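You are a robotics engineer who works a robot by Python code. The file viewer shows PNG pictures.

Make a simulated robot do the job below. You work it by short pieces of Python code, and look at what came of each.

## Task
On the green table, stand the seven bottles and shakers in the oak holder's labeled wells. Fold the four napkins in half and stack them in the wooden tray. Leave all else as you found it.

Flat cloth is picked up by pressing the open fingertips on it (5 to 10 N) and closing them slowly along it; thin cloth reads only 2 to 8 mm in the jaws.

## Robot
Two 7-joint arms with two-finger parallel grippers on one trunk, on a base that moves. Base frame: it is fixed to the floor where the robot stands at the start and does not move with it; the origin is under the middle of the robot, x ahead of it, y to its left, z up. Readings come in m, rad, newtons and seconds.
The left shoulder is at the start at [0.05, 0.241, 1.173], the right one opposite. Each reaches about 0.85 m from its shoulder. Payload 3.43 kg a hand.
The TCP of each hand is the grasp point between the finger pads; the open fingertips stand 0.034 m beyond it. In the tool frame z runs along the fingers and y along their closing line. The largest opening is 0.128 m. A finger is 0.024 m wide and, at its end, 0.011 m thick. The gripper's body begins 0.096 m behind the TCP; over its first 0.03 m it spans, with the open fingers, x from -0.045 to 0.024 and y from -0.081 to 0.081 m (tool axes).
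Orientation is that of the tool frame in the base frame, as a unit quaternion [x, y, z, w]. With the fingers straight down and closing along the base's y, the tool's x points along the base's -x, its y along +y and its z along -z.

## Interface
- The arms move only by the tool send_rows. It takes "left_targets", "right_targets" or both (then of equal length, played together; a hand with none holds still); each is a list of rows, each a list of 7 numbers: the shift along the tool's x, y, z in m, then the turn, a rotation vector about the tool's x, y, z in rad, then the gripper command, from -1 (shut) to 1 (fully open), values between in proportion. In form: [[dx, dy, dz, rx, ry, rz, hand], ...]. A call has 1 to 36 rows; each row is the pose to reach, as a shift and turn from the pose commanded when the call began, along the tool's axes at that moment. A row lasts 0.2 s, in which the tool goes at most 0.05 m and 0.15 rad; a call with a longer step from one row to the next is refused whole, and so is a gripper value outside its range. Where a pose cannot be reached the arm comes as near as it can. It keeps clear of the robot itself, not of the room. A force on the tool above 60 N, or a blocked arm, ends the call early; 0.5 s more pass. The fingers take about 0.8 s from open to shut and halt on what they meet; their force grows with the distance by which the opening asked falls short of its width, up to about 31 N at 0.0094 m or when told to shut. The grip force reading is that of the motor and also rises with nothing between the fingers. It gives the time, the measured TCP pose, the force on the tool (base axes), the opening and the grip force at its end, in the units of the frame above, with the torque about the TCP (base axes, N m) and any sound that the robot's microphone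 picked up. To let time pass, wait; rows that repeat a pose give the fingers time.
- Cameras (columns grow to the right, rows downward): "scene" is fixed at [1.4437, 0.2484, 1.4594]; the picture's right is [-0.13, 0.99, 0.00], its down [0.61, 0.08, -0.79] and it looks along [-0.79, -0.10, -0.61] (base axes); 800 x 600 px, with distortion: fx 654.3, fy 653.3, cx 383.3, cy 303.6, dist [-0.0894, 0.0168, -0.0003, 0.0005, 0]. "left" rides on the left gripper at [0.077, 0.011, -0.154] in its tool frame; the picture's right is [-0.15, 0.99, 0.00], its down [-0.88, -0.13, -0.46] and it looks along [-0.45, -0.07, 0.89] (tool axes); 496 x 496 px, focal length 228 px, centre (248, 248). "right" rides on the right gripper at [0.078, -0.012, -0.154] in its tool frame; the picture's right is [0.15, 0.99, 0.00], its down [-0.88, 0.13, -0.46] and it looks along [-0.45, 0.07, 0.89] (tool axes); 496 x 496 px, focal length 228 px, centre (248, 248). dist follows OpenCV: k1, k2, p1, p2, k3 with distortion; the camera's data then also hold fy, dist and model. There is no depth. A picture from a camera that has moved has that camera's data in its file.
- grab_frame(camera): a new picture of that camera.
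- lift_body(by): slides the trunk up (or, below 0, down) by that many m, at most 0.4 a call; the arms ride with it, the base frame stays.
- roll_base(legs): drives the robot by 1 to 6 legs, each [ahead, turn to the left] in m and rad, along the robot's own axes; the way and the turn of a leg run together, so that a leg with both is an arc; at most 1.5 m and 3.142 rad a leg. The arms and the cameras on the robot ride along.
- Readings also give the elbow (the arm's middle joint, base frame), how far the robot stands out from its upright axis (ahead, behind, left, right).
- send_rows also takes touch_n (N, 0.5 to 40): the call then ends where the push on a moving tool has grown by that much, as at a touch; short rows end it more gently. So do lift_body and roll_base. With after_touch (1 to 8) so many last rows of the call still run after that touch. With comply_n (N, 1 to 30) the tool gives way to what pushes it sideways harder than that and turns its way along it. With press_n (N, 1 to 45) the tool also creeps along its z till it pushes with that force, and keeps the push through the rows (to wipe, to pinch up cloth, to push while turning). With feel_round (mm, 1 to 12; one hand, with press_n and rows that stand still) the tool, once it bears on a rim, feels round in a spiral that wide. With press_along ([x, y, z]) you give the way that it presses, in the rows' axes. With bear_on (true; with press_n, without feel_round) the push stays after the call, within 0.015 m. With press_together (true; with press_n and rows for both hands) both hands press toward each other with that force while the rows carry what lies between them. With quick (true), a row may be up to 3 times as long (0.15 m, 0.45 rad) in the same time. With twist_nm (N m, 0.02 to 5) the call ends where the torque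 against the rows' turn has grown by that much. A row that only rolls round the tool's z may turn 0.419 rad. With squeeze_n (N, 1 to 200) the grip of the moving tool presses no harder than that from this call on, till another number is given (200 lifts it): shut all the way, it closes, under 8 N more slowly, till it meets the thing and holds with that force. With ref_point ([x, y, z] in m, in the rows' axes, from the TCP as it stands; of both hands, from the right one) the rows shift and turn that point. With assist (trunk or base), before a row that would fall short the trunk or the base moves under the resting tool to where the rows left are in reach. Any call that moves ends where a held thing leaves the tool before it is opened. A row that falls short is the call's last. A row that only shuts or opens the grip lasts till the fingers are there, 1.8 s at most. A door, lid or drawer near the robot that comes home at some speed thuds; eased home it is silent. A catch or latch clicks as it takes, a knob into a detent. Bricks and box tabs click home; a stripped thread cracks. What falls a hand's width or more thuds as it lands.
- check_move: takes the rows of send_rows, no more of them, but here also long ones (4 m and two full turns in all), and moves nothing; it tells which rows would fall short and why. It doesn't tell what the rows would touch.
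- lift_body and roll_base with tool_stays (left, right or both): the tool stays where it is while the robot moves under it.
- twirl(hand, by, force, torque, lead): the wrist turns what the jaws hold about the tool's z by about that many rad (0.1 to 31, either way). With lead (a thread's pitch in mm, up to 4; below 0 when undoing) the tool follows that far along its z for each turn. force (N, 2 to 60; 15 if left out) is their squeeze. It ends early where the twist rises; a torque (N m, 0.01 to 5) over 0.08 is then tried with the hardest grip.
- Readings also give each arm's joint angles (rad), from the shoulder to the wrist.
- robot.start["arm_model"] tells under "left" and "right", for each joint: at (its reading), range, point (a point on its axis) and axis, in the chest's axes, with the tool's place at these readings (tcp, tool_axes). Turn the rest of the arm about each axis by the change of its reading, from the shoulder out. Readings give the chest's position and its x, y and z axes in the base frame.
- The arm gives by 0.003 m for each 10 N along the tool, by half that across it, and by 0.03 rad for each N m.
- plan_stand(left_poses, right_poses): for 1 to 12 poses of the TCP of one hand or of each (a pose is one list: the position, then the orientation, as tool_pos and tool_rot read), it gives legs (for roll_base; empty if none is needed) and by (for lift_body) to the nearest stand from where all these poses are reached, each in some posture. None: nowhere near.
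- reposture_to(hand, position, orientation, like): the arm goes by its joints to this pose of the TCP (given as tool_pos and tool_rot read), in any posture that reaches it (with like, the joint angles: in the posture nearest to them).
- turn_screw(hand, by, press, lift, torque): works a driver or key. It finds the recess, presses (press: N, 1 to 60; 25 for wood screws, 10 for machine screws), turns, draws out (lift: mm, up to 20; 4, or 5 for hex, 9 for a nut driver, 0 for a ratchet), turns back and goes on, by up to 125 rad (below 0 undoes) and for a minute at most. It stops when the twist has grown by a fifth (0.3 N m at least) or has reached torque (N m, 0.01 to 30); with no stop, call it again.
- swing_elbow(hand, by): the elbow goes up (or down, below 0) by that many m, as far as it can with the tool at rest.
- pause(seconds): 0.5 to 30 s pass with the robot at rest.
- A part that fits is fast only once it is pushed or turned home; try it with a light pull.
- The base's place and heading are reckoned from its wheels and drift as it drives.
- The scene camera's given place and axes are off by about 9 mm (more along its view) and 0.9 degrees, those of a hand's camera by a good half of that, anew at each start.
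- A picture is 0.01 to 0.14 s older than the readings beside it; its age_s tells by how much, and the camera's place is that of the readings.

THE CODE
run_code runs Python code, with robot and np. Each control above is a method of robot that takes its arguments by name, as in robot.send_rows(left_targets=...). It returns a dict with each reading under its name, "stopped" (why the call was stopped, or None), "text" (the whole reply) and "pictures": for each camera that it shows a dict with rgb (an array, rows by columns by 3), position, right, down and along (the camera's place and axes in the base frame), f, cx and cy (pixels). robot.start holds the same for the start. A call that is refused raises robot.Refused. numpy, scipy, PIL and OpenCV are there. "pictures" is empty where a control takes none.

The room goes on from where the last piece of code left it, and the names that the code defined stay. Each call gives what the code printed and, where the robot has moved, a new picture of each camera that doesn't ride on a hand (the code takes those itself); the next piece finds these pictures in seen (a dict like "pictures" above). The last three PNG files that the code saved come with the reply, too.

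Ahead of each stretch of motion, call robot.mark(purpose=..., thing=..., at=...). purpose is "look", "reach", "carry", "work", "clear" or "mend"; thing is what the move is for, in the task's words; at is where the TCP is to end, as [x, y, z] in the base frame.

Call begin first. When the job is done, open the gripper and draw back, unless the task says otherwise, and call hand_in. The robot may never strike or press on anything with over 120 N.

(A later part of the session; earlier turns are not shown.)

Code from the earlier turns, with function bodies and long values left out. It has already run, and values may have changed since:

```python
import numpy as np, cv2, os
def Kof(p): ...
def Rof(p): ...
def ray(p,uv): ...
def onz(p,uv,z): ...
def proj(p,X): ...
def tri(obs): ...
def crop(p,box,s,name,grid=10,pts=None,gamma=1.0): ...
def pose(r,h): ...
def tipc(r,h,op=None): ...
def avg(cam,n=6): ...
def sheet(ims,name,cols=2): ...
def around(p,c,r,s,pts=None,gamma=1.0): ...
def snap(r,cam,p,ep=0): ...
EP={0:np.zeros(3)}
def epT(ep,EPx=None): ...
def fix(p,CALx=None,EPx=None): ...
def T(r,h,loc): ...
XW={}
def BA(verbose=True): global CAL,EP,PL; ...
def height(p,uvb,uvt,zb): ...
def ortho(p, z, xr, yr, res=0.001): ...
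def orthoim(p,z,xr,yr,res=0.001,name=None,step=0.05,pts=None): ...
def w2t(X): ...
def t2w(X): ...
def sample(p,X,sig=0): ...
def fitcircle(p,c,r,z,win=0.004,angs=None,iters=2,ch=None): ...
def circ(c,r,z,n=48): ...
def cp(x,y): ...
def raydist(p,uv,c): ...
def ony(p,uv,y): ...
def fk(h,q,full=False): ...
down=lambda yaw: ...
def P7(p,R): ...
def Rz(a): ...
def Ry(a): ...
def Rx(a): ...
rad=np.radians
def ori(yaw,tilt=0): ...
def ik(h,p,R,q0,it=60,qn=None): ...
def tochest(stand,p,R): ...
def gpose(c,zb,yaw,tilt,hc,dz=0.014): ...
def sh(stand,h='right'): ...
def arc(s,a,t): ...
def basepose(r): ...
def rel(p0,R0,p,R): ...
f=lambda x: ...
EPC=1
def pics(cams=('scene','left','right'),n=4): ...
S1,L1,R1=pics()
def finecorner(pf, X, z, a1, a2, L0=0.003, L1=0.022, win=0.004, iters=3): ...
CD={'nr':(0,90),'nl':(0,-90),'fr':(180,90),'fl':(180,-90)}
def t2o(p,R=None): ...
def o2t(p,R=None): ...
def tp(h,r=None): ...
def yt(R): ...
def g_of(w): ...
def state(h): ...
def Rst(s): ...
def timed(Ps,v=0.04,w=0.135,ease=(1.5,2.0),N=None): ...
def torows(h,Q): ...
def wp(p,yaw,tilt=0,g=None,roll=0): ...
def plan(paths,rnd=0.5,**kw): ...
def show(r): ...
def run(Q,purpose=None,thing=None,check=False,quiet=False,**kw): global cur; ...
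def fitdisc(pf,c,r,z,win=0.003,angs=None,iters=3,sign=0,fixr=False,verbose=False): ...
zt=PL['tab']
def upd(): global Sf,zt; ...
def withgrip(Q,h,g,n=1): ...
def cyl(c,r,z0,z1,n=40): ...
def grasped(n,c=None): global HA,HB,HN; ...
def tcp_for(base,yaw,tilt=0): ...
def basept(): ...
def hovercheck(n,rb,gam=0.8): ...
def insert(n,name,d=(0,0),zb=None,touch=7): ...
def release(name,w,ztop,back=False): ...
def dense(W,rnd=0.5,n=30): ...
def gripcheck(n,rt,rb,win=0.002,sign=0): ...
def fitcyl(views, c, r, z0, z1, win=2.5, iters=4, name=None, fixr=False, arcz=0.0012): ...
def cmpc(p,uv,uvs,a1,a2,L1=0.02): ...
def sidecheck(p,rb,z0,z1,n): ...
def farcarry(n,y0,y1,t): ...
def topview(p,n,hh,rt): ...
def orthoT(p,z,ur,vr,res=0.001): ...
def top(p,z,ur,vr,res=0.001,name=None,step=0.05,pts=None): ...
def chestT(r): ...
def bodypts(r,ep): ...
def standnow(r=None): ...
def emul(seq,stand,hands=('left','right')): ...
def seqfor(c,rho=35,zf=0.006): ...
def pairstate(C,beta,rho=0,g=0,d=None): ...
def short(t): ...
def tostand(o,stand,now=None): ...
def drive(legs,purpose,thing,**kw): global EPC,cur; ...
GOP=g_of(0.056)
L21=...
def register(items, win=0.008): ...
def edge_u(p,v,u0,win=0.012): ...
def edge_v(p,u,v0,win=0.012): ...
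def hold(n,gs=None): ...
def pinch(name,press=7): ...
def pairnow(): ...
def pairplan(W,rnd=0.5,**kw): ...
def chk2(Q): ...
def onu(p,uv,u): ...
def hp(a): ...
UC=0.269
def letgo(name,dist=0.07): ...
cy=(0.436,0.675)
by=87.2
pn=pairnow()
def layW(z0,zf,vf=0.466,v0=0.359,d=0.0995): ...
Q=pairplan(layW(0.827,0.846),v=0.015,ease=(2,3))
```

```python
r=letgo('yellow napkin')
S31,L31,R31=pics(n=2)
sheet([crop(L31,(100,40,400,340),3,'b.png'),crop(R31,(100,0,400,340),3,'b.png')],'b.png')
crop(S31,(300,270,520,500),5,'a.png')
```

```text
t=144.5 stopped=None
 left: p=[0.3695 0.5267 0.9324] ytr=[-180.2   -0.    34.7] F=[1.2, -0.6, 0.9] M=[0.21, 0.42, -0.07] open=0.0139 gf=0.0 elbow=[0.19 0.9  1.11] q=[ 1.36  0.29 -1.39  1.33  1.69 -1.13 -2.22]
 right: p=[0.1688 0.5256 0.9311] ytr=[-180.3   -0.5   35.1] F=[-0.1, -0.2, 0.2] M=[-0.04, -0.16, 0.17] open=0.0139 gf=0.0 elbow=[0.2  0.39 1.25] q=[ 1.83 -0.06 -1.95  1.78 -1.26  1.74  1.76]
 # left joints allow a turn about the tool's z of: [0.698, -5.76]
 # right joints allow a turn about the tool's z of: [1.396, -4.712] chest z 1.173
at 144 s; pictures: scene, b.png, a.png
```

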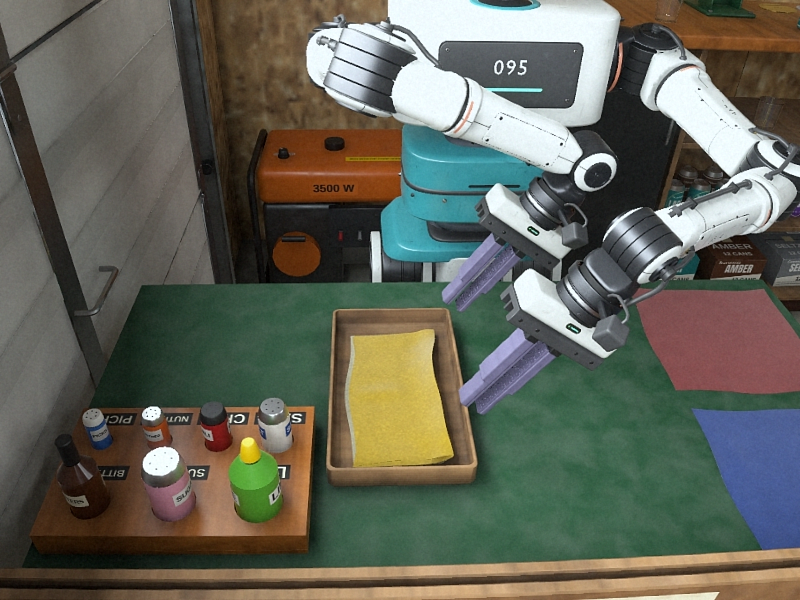

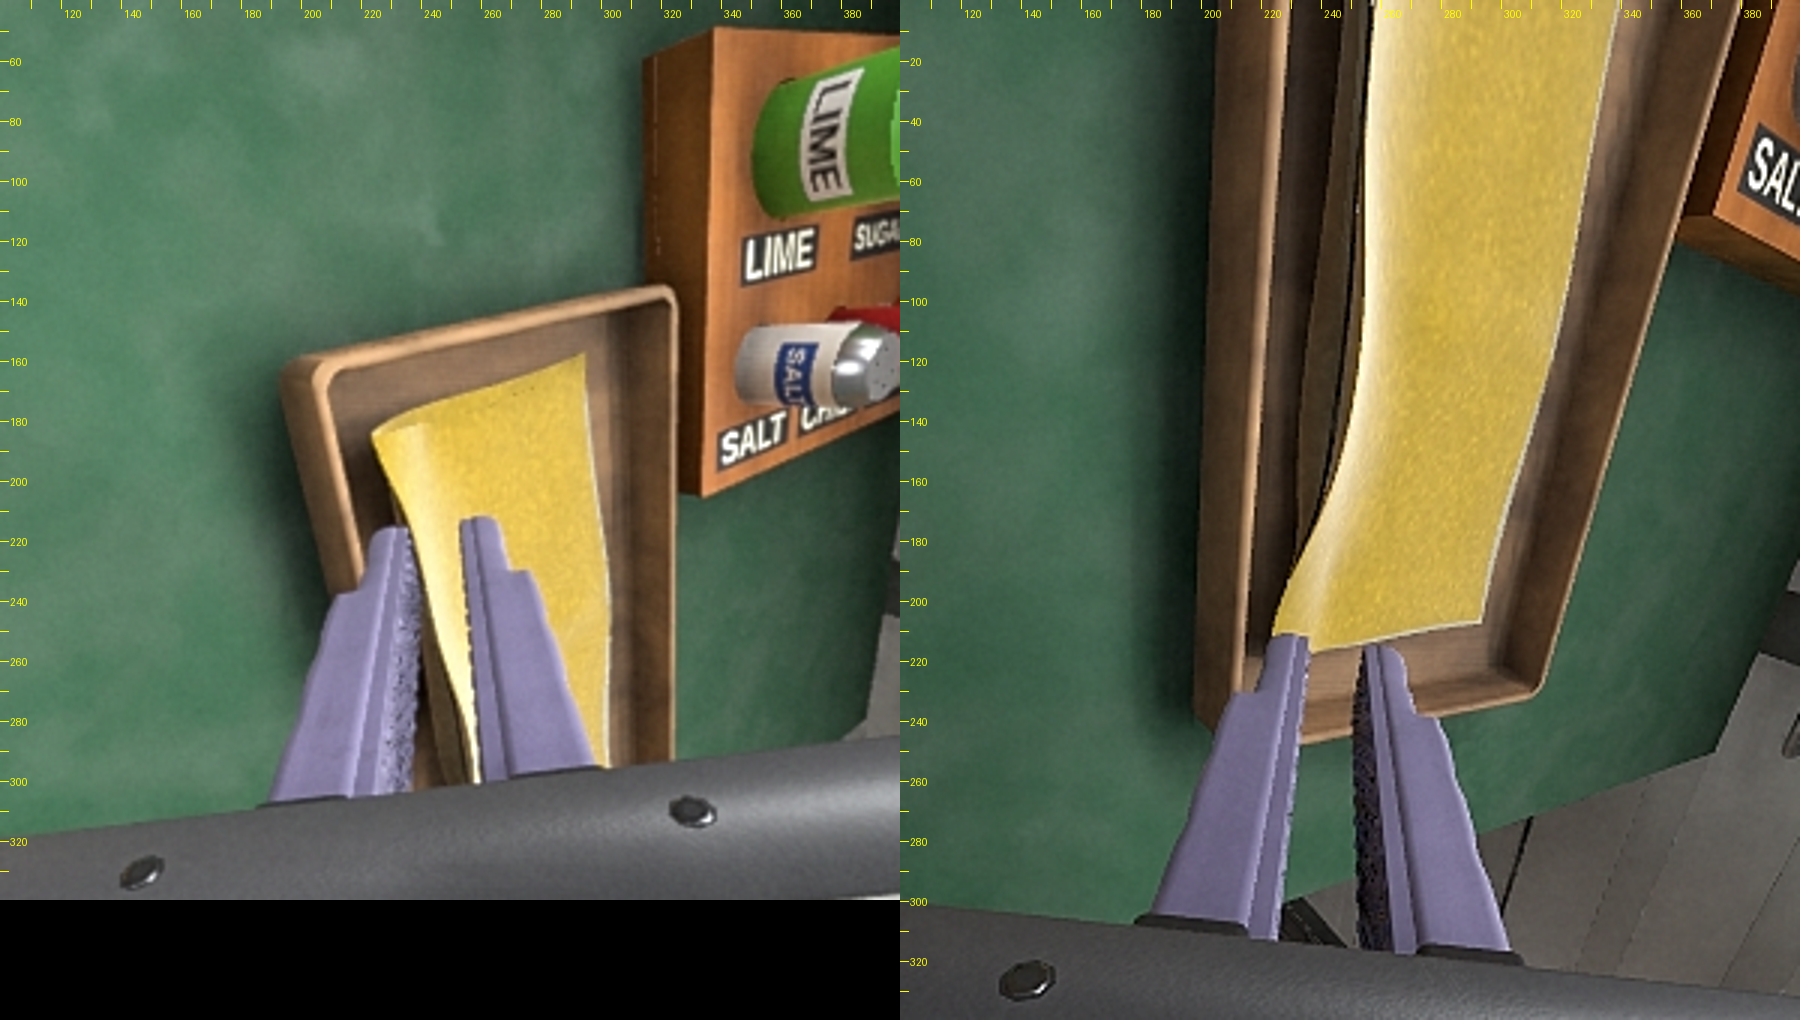

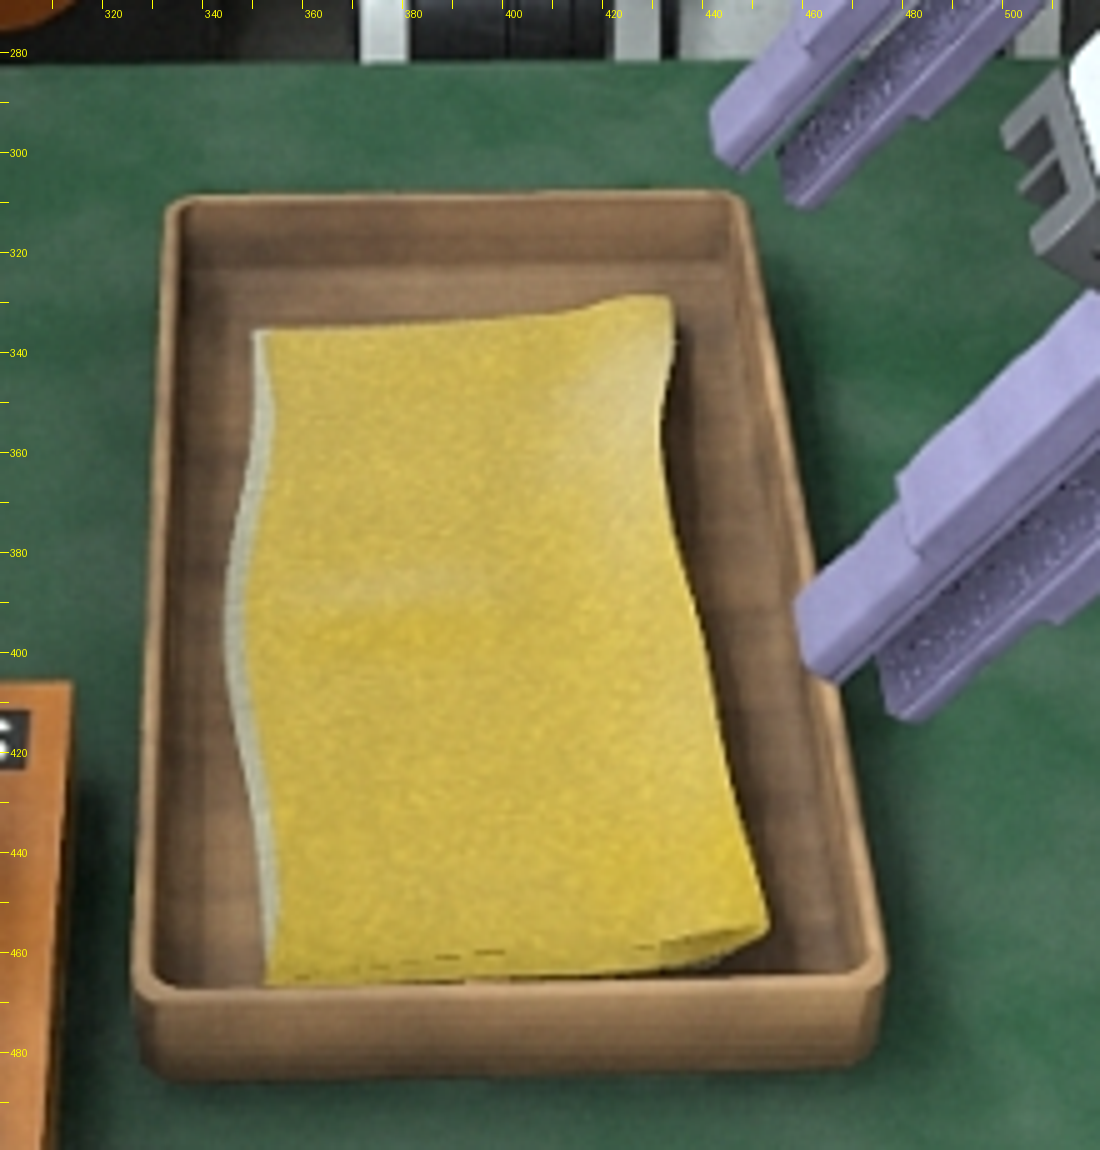

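```python
for v in(0.84,0.85,0.9,0.95,1.0,1.05,1.065): a,b=edge_u(L1,v,0.026),edge_u(R1,v,0.277);print(v,round(a,4),round(b,4),round((a+b)/2,4))
print(edge_v(R1,0.147,0.825),edge_v(L21,0.147,0.825),edge_v(R1,0.154,1.076))
cr=(0.1505,0.950);br=88.0
SR=(-0.193,0.574,28.0,1.173)
print(emul([tostand(pairstate([*cr,zt+0.09],br,0,GOP),SR,SR),pairstate([*cr,zt],br,0,GOP),pairstate([*cr,zt+0.18],br,0,GOP)],SR))
```

```text
0.84 0.021 0.2859 0.1535
0.85 0.0227 0.2807 0.1517
0.9 0.0296 0.277 0.1533
0.95 0.0302 0.2841 0.1572
1.0 0.0328 0.2812 0.157
1.05 0.0327 0.2799 0.1563
1.065 0.0312 0.2806 0.1559
0.822 0.8231999999999999 1.0757
every row is in reach
at 144 s; pictures: scene
```

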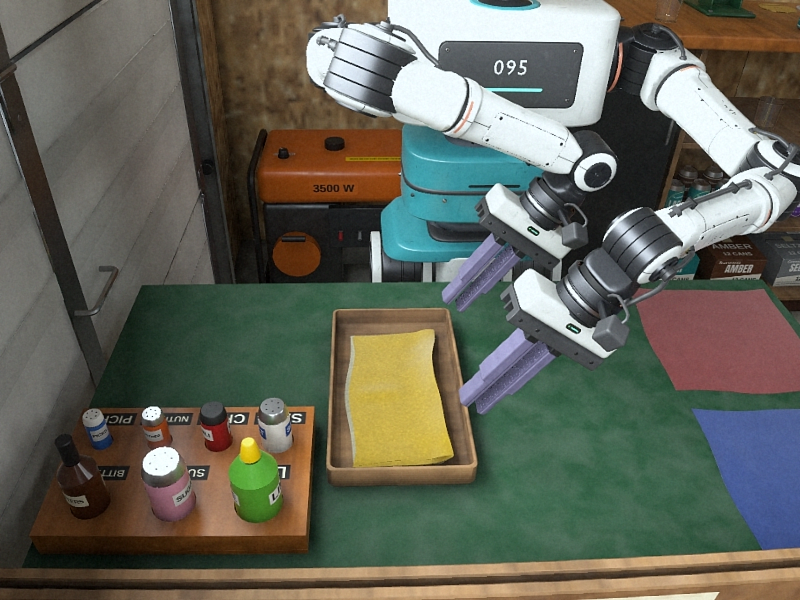

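```python
cr=(0.152,0.949);br=87.5
def pair_from(C,beta,stand):
    now=standnow();da=now[2]-stand[2];c=Rz(rad(da))@(np.array(C)-[stand[0],stand[1],0])+[now[0],now[1],0];return c,beta+da
c,b=pair_from([*cr,zt+0.12],br,SR);print(c,b)
Q=pairplan([[*c,b,0,0.1,GOP]],v=0.042,w=0.135,ease=(1.5,2))
if chk2(Q):
    r=run(Q,'reach','red napkin',quiet=True)
    if r['stopped'] is None:
        r=drive([[-0.045,rad(SR[2]-standnow()[2])]],'reach','red napkin')
        S32,L32,R32=pics(n=3)
        sheet([crop(p,(0,0,496,340),2,'b.png',pts=[proj(fix(p),XW[k]) for k in XW if k[:3] in('red','blu')]) for p in(L32,R32)],'b.png')
```

```text
[0.32685119 0.76357462 0.93721156] 60.64311391589886
11 rows: every row is in reach
t=149.0 stopped=None
 left: p=[0.1605 1.0443 0.9711] ytr=[-93.2  -0.   -0.2] F=[0.8, 0.4, 1.2] M=[-0.23, 0.25, 0.04] open=0.0552 gf=0.2 elbow=[-0.14  1.09  1.19] q=[ 1.64  0.74 -1.56  1.45  1.61 -1.63 -1.39]
 right: p=[0.1501 0.8454 0.9717] ytr=[-92.8  -0.3  -0.3] F=[-0.2, 1.5, -0.4] M=[-0.36, -0.08, -0.12] open=0.0552 gf=0.1 elbow=[0.22 0.55 1.22] q=[ 1.74 -0.04 -1.66  1.36 -1.38  1.5   0.34] chest z 1.1723
stand [-0.194  0.574 27.34   1.172] planned [-0.194  0.574] 28.0
at 149 s; pictures: scene, b.png
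```

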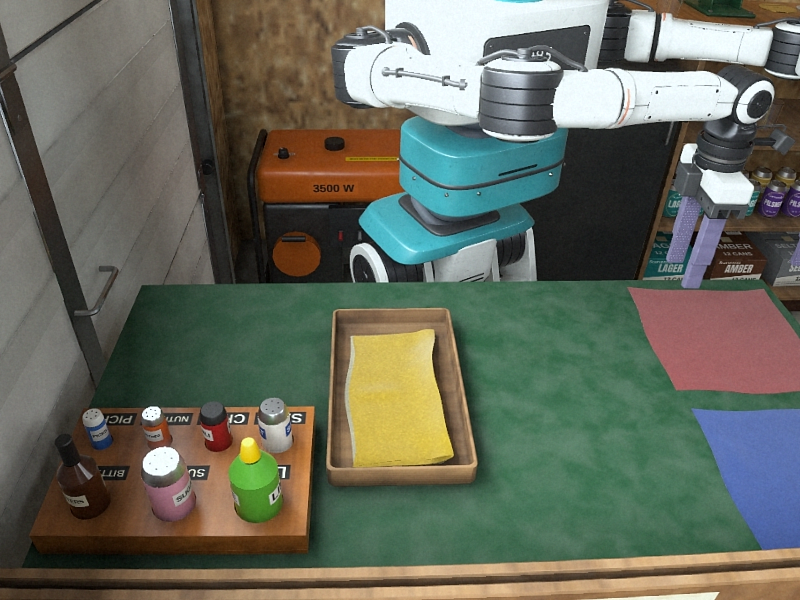

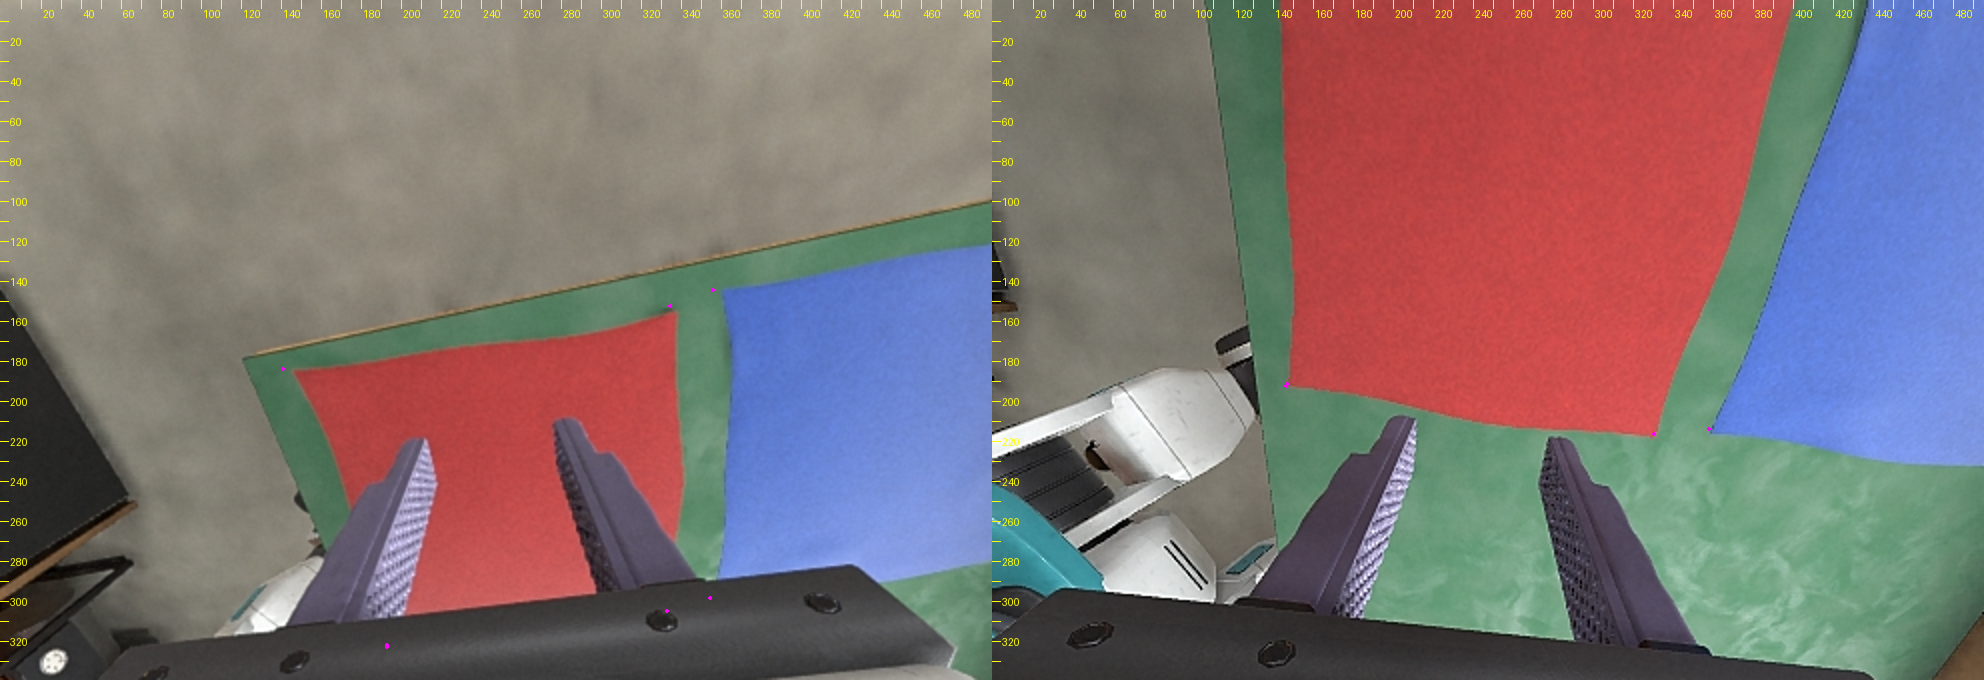

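```python
register([(R32,'red_nr'),(R32,'red_fr'),(R32,'blue_nr'),(L32,'red_nl'),(L32,'red_fl'),(L32,'blue_nl')],win=0.012)
def corner(p,n,X=None): return w2t(finecorner(fix(p),XW[n] if X is None else X,zt+0.002,*CD[n[-2:]],win=0.008)[0])[:2]
K={k:corner(p,'red_'+k) for p,k in((R32,'nr'),(R32,'fr'),(L32,'nl'),(L32,'fl'))};print(K)
mr=(K['nr']+K['fr'])/2;ml=(K['nl']+K['fl'])/2;print(mr,ml)
ur=(edge_u(R32,0.85,0.023)+edge_u(R32,0.85,0.272))/2;ul=(edge_u(L32,1.05,0.032)+edge_u(L32,1.05,0.28))/2
vr=edge_v(R32,ur,0.823);vl=edge_v(L32,ul,1.076);print(ur,ul,vr,vl)
cr=np.array([(ur+ul)/2,(vr+vl)/2]);br=np.degrees(np.arctan2(0.2,ul-ur));print(cr,br,pairnow().round(4),standnow())
```

```text
shift [-0.0034  0.0012  0.0101] res mm [ 0.4 -1.3 -0.3  0.1  0.2 -0.5 -4.  11.6  0.5 -1.   0.2  2.3]
shift [-0.0004  0.0007 -0.0016] res mm [-0.2 -0.4 -0.8  0.6 -0.3 -0.1  1.3 -0.7  0.3 -0.5  0.   2.8]
{'nr': array([0.02015256, 0.8342897 ]), 'fr': array([0.27121139, 0.82448804]), 'nl': array([0.02847334, 1.08429091]), 'fl': array([0.2808239 , 1.07407343])}
[0.14568197 0.82938887] [0.15464862 1.07918217]
0.14645 0.15639999999999998 0.8227000000000001 1.0768
[0.151425 0.94975 ] 87.15188317606918 [ 0.1519  0.9469  0.9374 87.4657 -0.2351  0.0995 -0.125 ] [-0.19442592  0.57315124 27.8253312   1.1723    ]
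at 149 s; pictures: none, as the robot has not moved
```

```python
def downpinch(c,b,name):
    Q=pairplan([[c[0],c[1],zt+0.007,b,0,0.1,GOP]],v=0.035,ease=(1.5,3))
    if not chk2(Q): return
    r=run(Q,'reach',name,quiet=True);pn=pairnow();print(pn.round(4),r['stopped'])
    if r['stopped'] is None and np.linalg.norm(pn[:2]-c)<0.004 and abs(pn[3]-b)<1.2: r=pinch(name)
    Lx,Rx_=pics(('left','right'),n=2)
    sheet([crop(Lx,(100,100,400,340),3,'b.png'),crop(Rx_,(100,100,400,340),3,'b.png')],'b.png')
cr=np.array([0.151,0.9498])
downpinch(cr,87.3,'red napkin')
```

```text
6 rows: every row is in reach
[ 0.1504  0.9502  0.8241 87.4498  0.      0.0998 -0.125 ] None
t=153.8 stopped=None
 left: p=[0.1557 1.0493 0.8554] ytr=[-92.7   0.    0. ] F=[-1.3, 0.0, 6.9] M=[-0.29, -0.06, 0.2] open=0.0019 gf=31.1 elbow=[-0.14  1.09  1.14] q=[ 1.44  0.72 -1.62  1.41  1.49 -1.41 -1.41]
 right: p=[0.1447 0.8503 0.855 ] ytr=[-92.6  -0.4  -0.1] F=[-2.4, 1.5, 7.5] M=[-0.18, 0.0, -0.01] open=0.0019 gf=30.7 elbow=[0.21 0.56 1.16] q=[ 1.54 -0.08 -1.81  1.31 -1.54  1.33  0.35]
 # left joints allow a turn about the tool's z of: [1.571, -4.363]
 # right joints allow a turn about the tool's z of: [2.618, -3.316] chest z 1.1737
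at 154 s; pictures: scene, b.png
```

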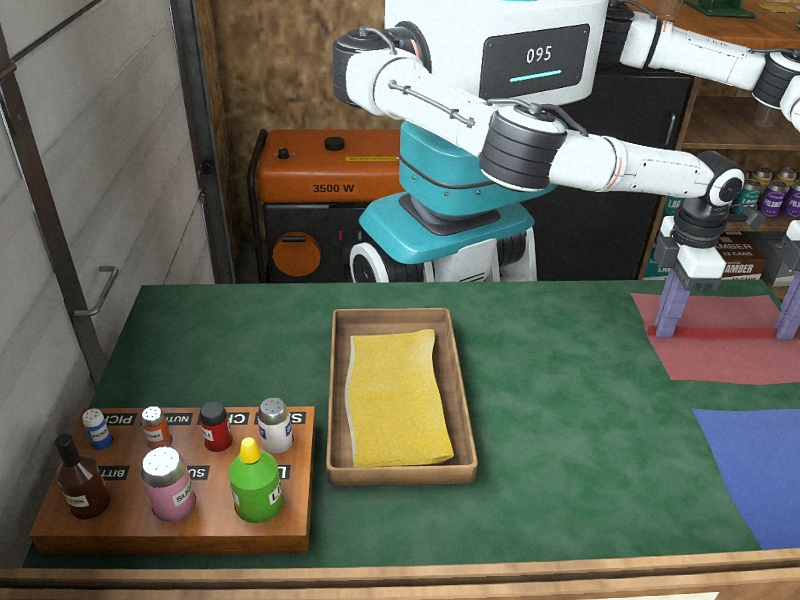

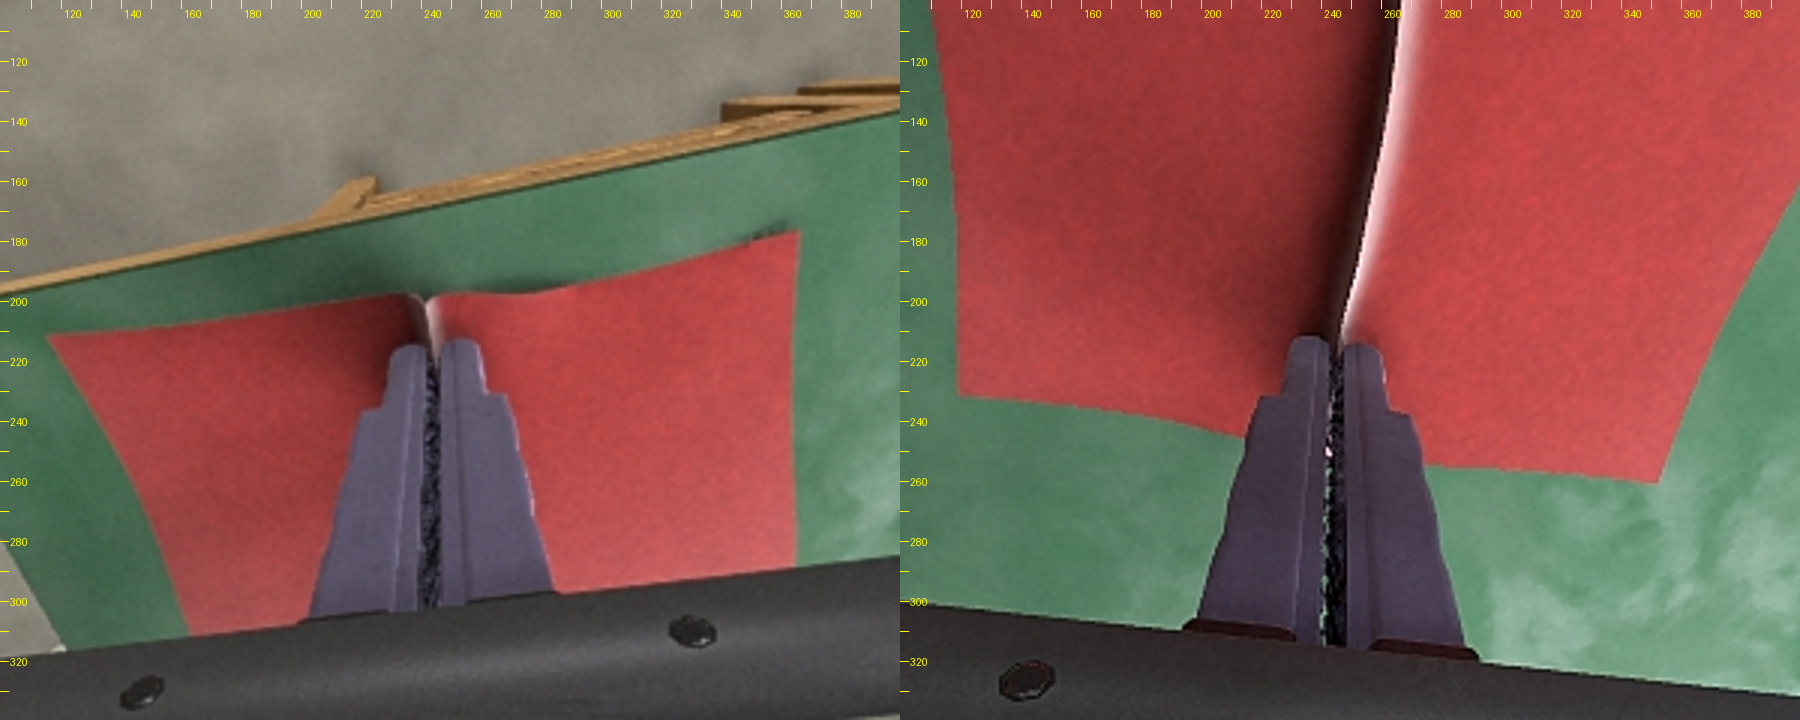

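```python
pn=pairnow()
Q=pairplan([[pn[0],pn[1],zt+0.178,pn[3],0,0.099,-1]],v=0.032,ease=(2,2))
if chk2(Q):
    r=run(Q,'work','red napkin',quiet=True);print(r['stopped'],r['left_opening'],r['right_opening'])
    if r['stopped'] is None:
        r=drive([[0.045,rad(0.5-standnow()[2])]],'carry','red napkin')
        EP[EPC]=(EP[2]+EP[EPC])/2 if False else EP[2].copy()
        print(standnow(),pairnow().round(4))
        S33,L33,R33=pics(n=2)
        sheet([crop(p,(0,0,496,340),2,'b.png',pts=[proj(fix(p),XW[k]) for k in XW if k[:3] in('blu','h_f','h_n')]) for p in(L33,R33)],'b.png')
```

```text
8 rows: every row is in reach
None 0.0019 0.0019
t=158.5 stopped=None
 left: p=[0.3774 0.8447 1.0265] ytr=[-120.6   -0.     0.2] F=[0.2, -0.2, 0.5] M=[-0.05, 0.15, 0.04] open=0.0019 gf=30.8 elbow=[0.14 1.02 1.21] q=[ 1.72  0.73 -1.51  1.41  1.65 -1.74 -1.41]
 right: p=[0.2784 0.6739 1.0254] ytr=[-121.     0.4    0.2] F=[2.2, 1.3, 0.1] M=[-0.33, 0.4, -0.06] open=0.0019 gf=30.6 elbow=[0.2  0.39 1.25] q=[ 1.82 -0.07 -1.59  1.28 -1.32  1.61  0.33] chest z 1.172
stand [-0.153  0.584  0.37   1.172] planned [-0.152  0.584] 0.5
[-0.1522998   0.58465979 -0.11541961  1.172     ] [ 0.3296  0.7557  0.992  59.4133  0.16    0.0989 -1.    ]
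at 159 s; pictures: scene, b.png
```

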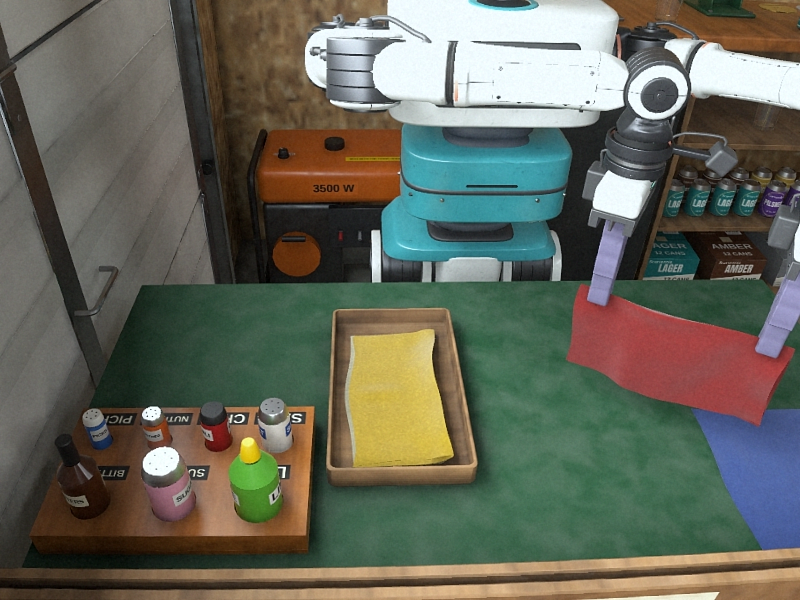

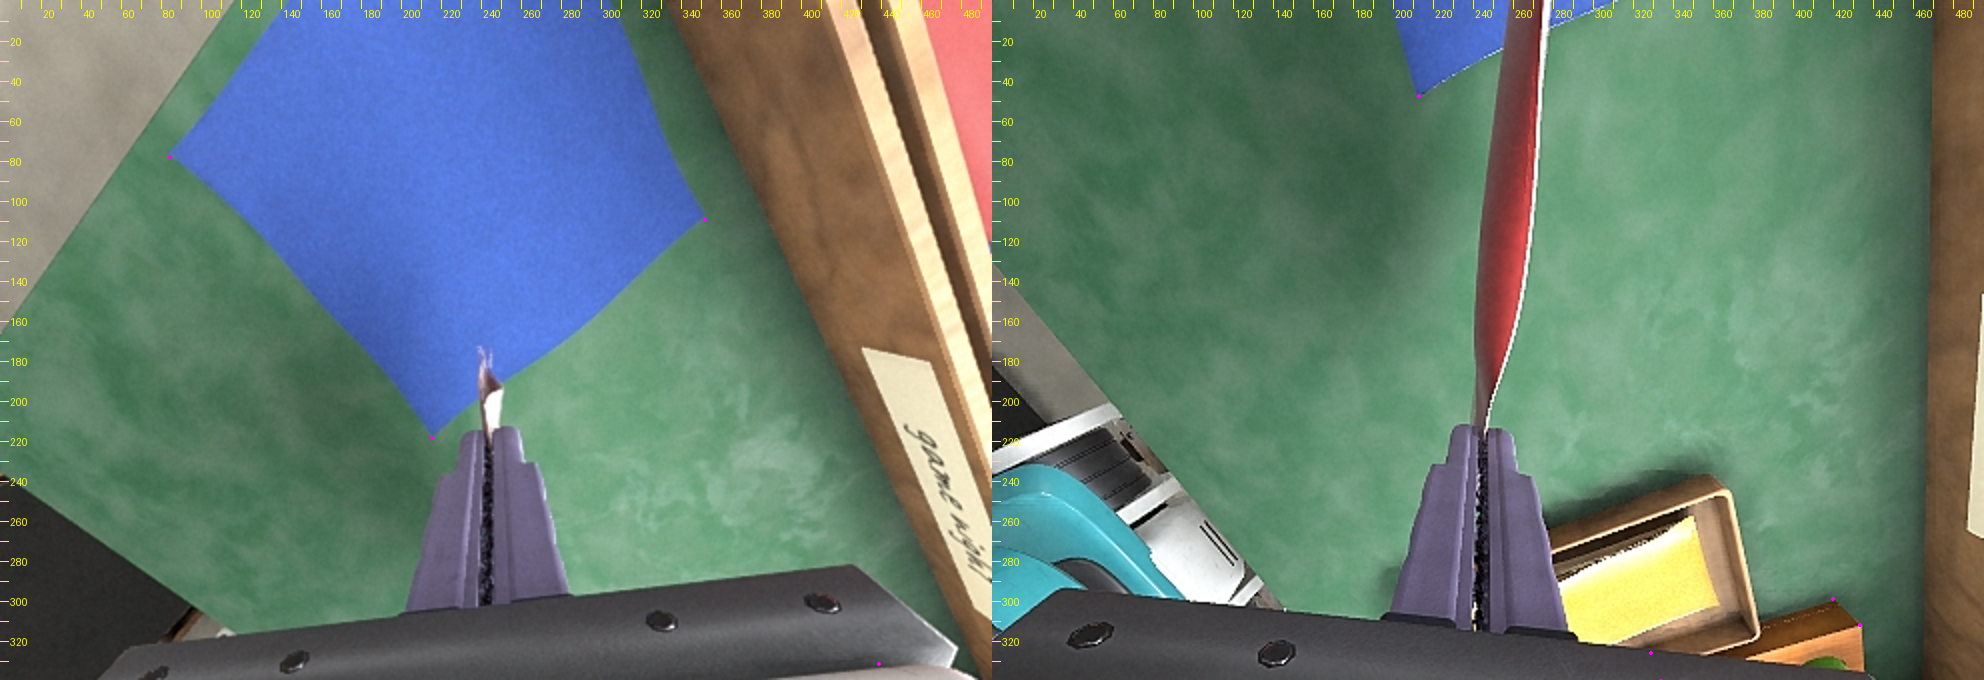

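```python
X,e=tri([(fix(S31),(453,454.3)),(fix(L31),(223.5,184))]);print('lip far',w2t(X).round(4),e)
Q=pairplan([[0.30,0.50,zt+0.178,22,22,0.099,-1],[UC,0.368,zt+0.158,0,35,0.099,-1]],v=0.036,w=0.12,ease=(2,3.5))
if chk2(Q):
    r=run(Q,'carry','red napkin');print(pairnow().round(4))
    S34,L34,R34=pics(n=2)
    sheet([crop(L34,(100,40,400,340),3,'b.png',pts=[proj(fix(L34),XW[k]) for k in XW if k[:3] in('h_f','h_n')]),crop(R34,(100,40,400,340),3,'b.png')],'b.png')
    crop(S34,(280,230,520,500),4.5,'a.png')
```

```text
lip far [0.3975 0.4871 0.8417] [array([0.4, 0.5]), array([0.6, 0.4])]
16 rows: every row is in reach
t=163.5 stopped=None
 left: p=[0.3676 0.3871 1.0038] ytr=[-179.8    0.    35. ] F=[0.1, 2.4, 0.5] M=[-0.42, 0.34, -0.05] open=0.0022 gf=30.8 elbow=[0.2  0.77 1.15] q=[ 1.48 -0.12 -1.31  0.96  1.65 -1.21 -2.12]
 right: p=[0.17   0.3874 1.0031] ytr=[-1.801e+02  1.000e-01  3.500e+01] F=[0.5, 1.7, -1.8] M=[-0.6, -0.21, 0.35] open=0.0022 gf=31.1 elbow=[0.16 0.25 1.31] q=[ 2.09  0.38 -1.98  2.14 -1.24  1.77  1.59]
 # left joints allow a turn about the tool's z of: [0.873, -5.236]
 # right joints allow a turn about the tool's z of: [1.745, -4.538] chest z 1.1715
[ 0.2688  0.3677  0.9756 -0.0639 35.0144  0.0989 -1.    ]
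at 164 s; pictures: scene, b.png, a.png
```

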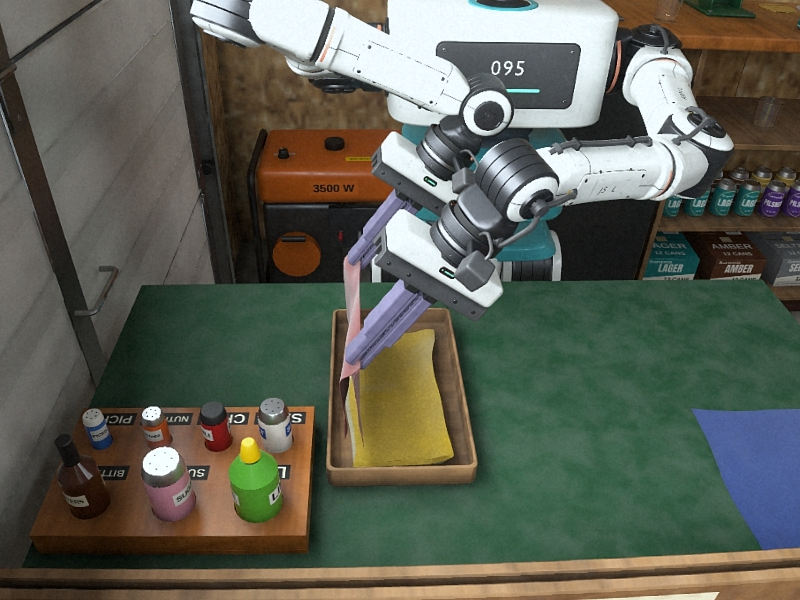

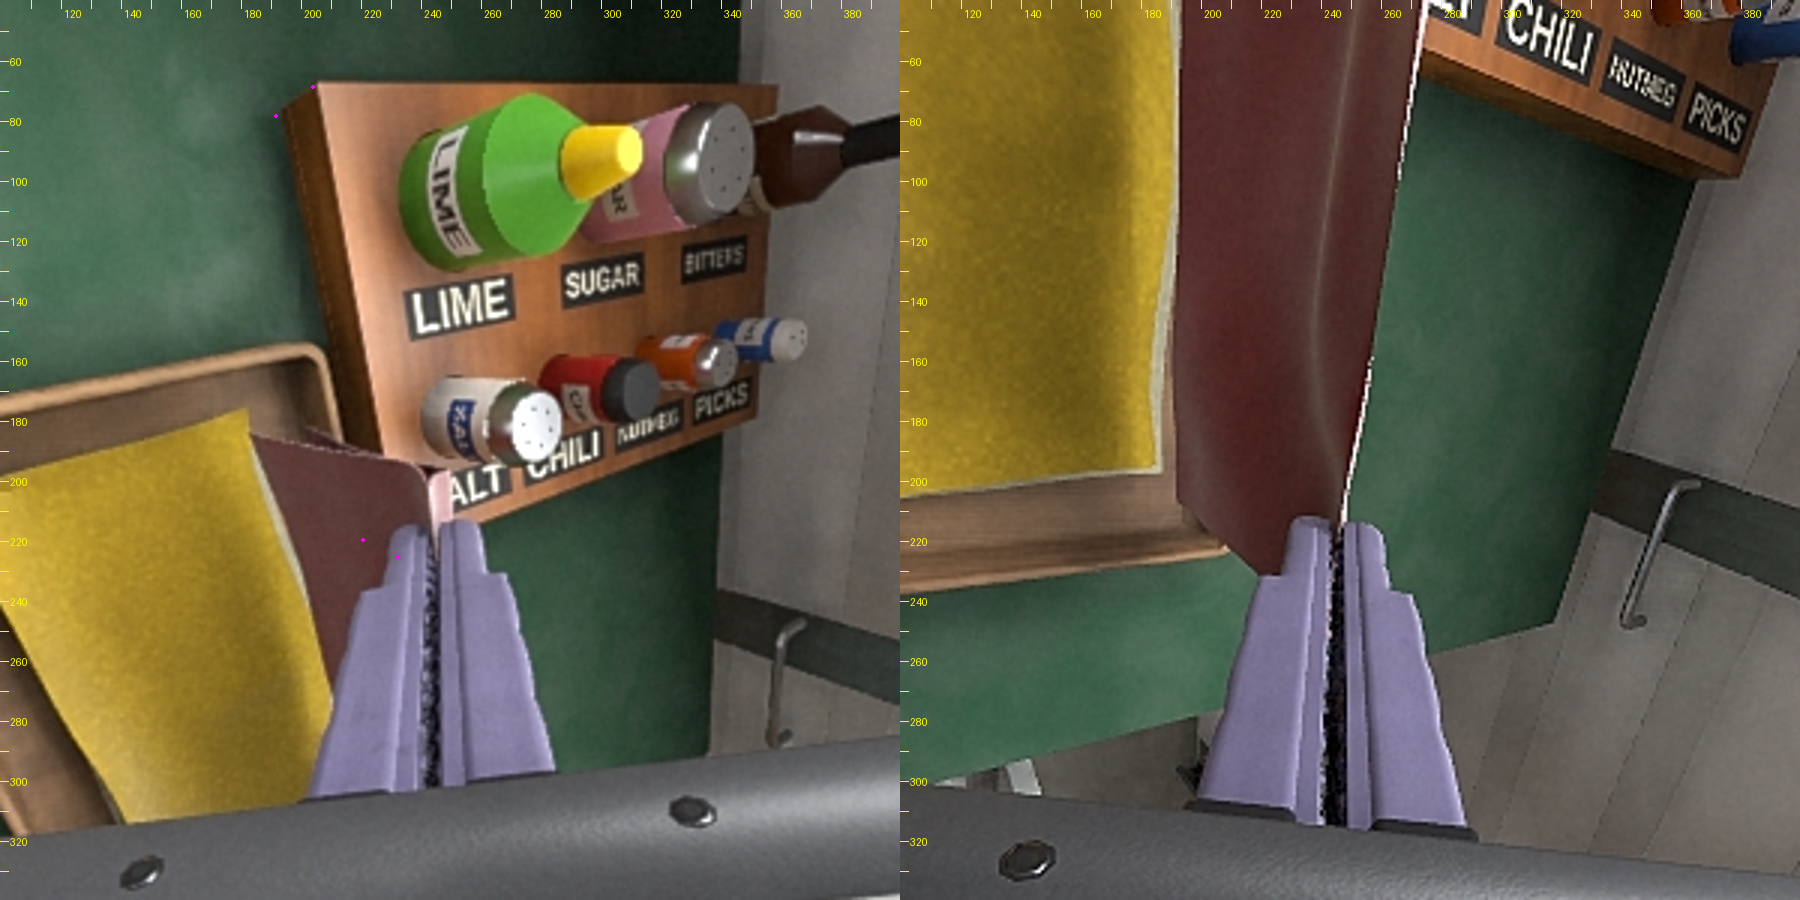

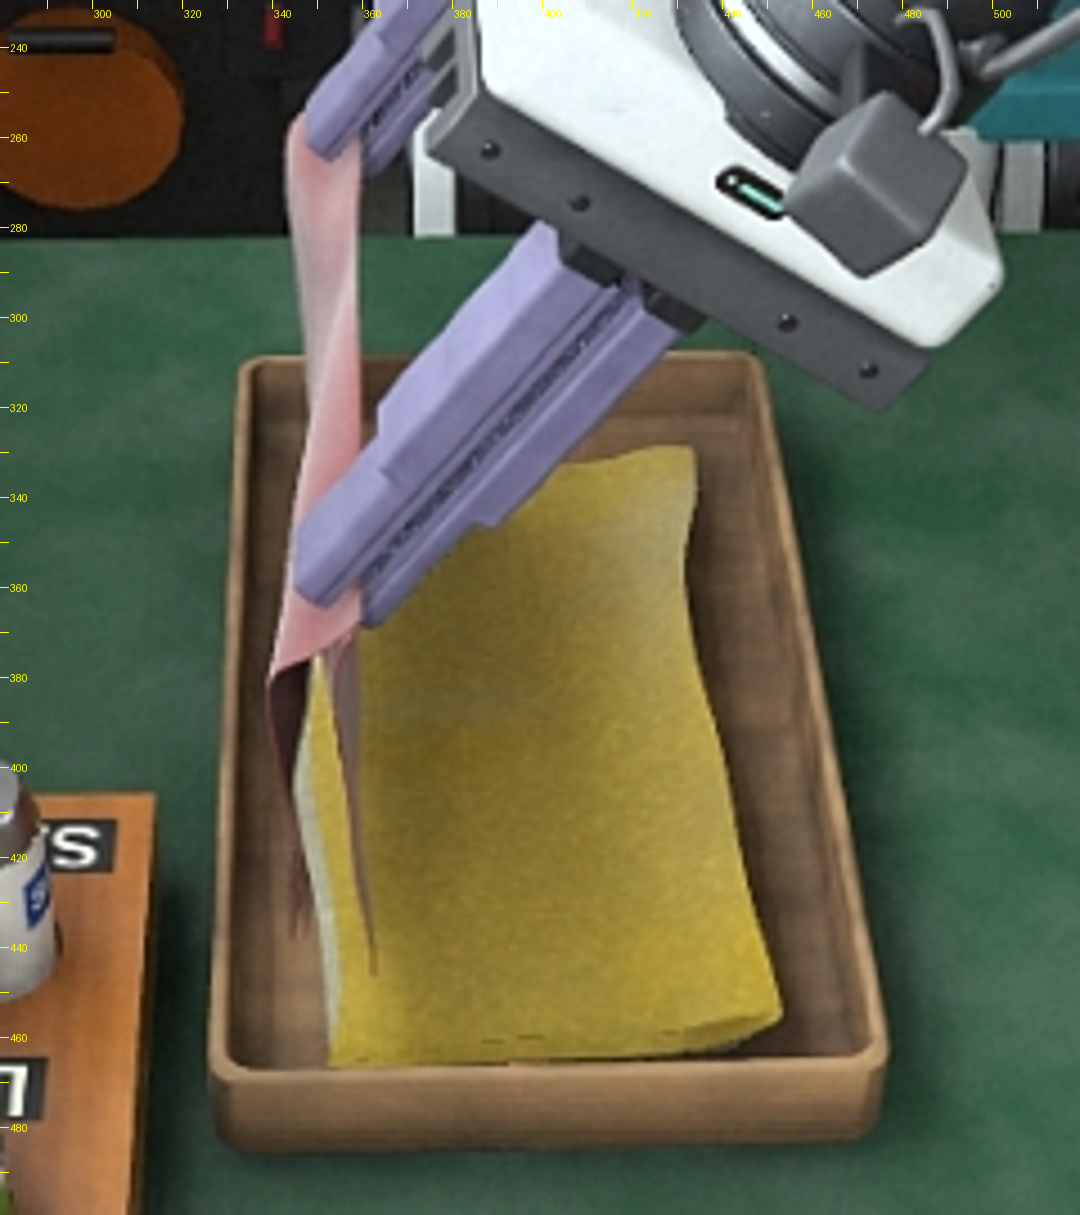

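```python
Q=pairplan(layW(0.830,0.851,vf=0.466,v0=0.358),v=0.015,ease=(2,3))
if chk2(Q):
    r=run(Q,'carry','red napkin');print(pairnow().round(4))
    S35,L35,R35=pics(n=2)
    sheet([crop(L35,(100,40,400,340),3,'b.png'),crop(R35,(100,0,400,340),3,'b.png')],'b.png')
    crop(S35,(300,270,520,500),5,'a.png')
```

```text
14 rows: every row is in reach
t=167.7 stopped=None
 left: p=[0.3685 0.4858 0.8787] ytr=[-180.2    0.    35. ] F=[-0.6, 0.1, 1.2] M=[0.15, 0.3, 0.15] open=0.0022 gf=31.0 elbow=[0.19 0.86 1.08] q=[ 1.25  0.19 -1.4   1.22  1.6  -1.06 -2.24]
 right: p=[0.1692 0.4854 0.8792] ytr=[-180.   -0.   35.] F=[2.7, 1.1, 1.8] M=[-0.01, 0.04, 0.1] open=0.0022 gf=31.2 elbow=[0.2  0.36 1.22] q=[ 1.77 -0.01 -2.07  1.84 -1.38  1.64  1.75]
 # left joints allow a turn about the tool's z of: [0.698, -5.236]
 # right joints allow a turn about the tool's z of: [1.222, -4.712] chest z 1.1725
[ 0.2688  0.4661  0.8511  0.1274 35.0169  0.0996 -1.    ]
at 168 s; pictures: scene, b.png, a.png
```

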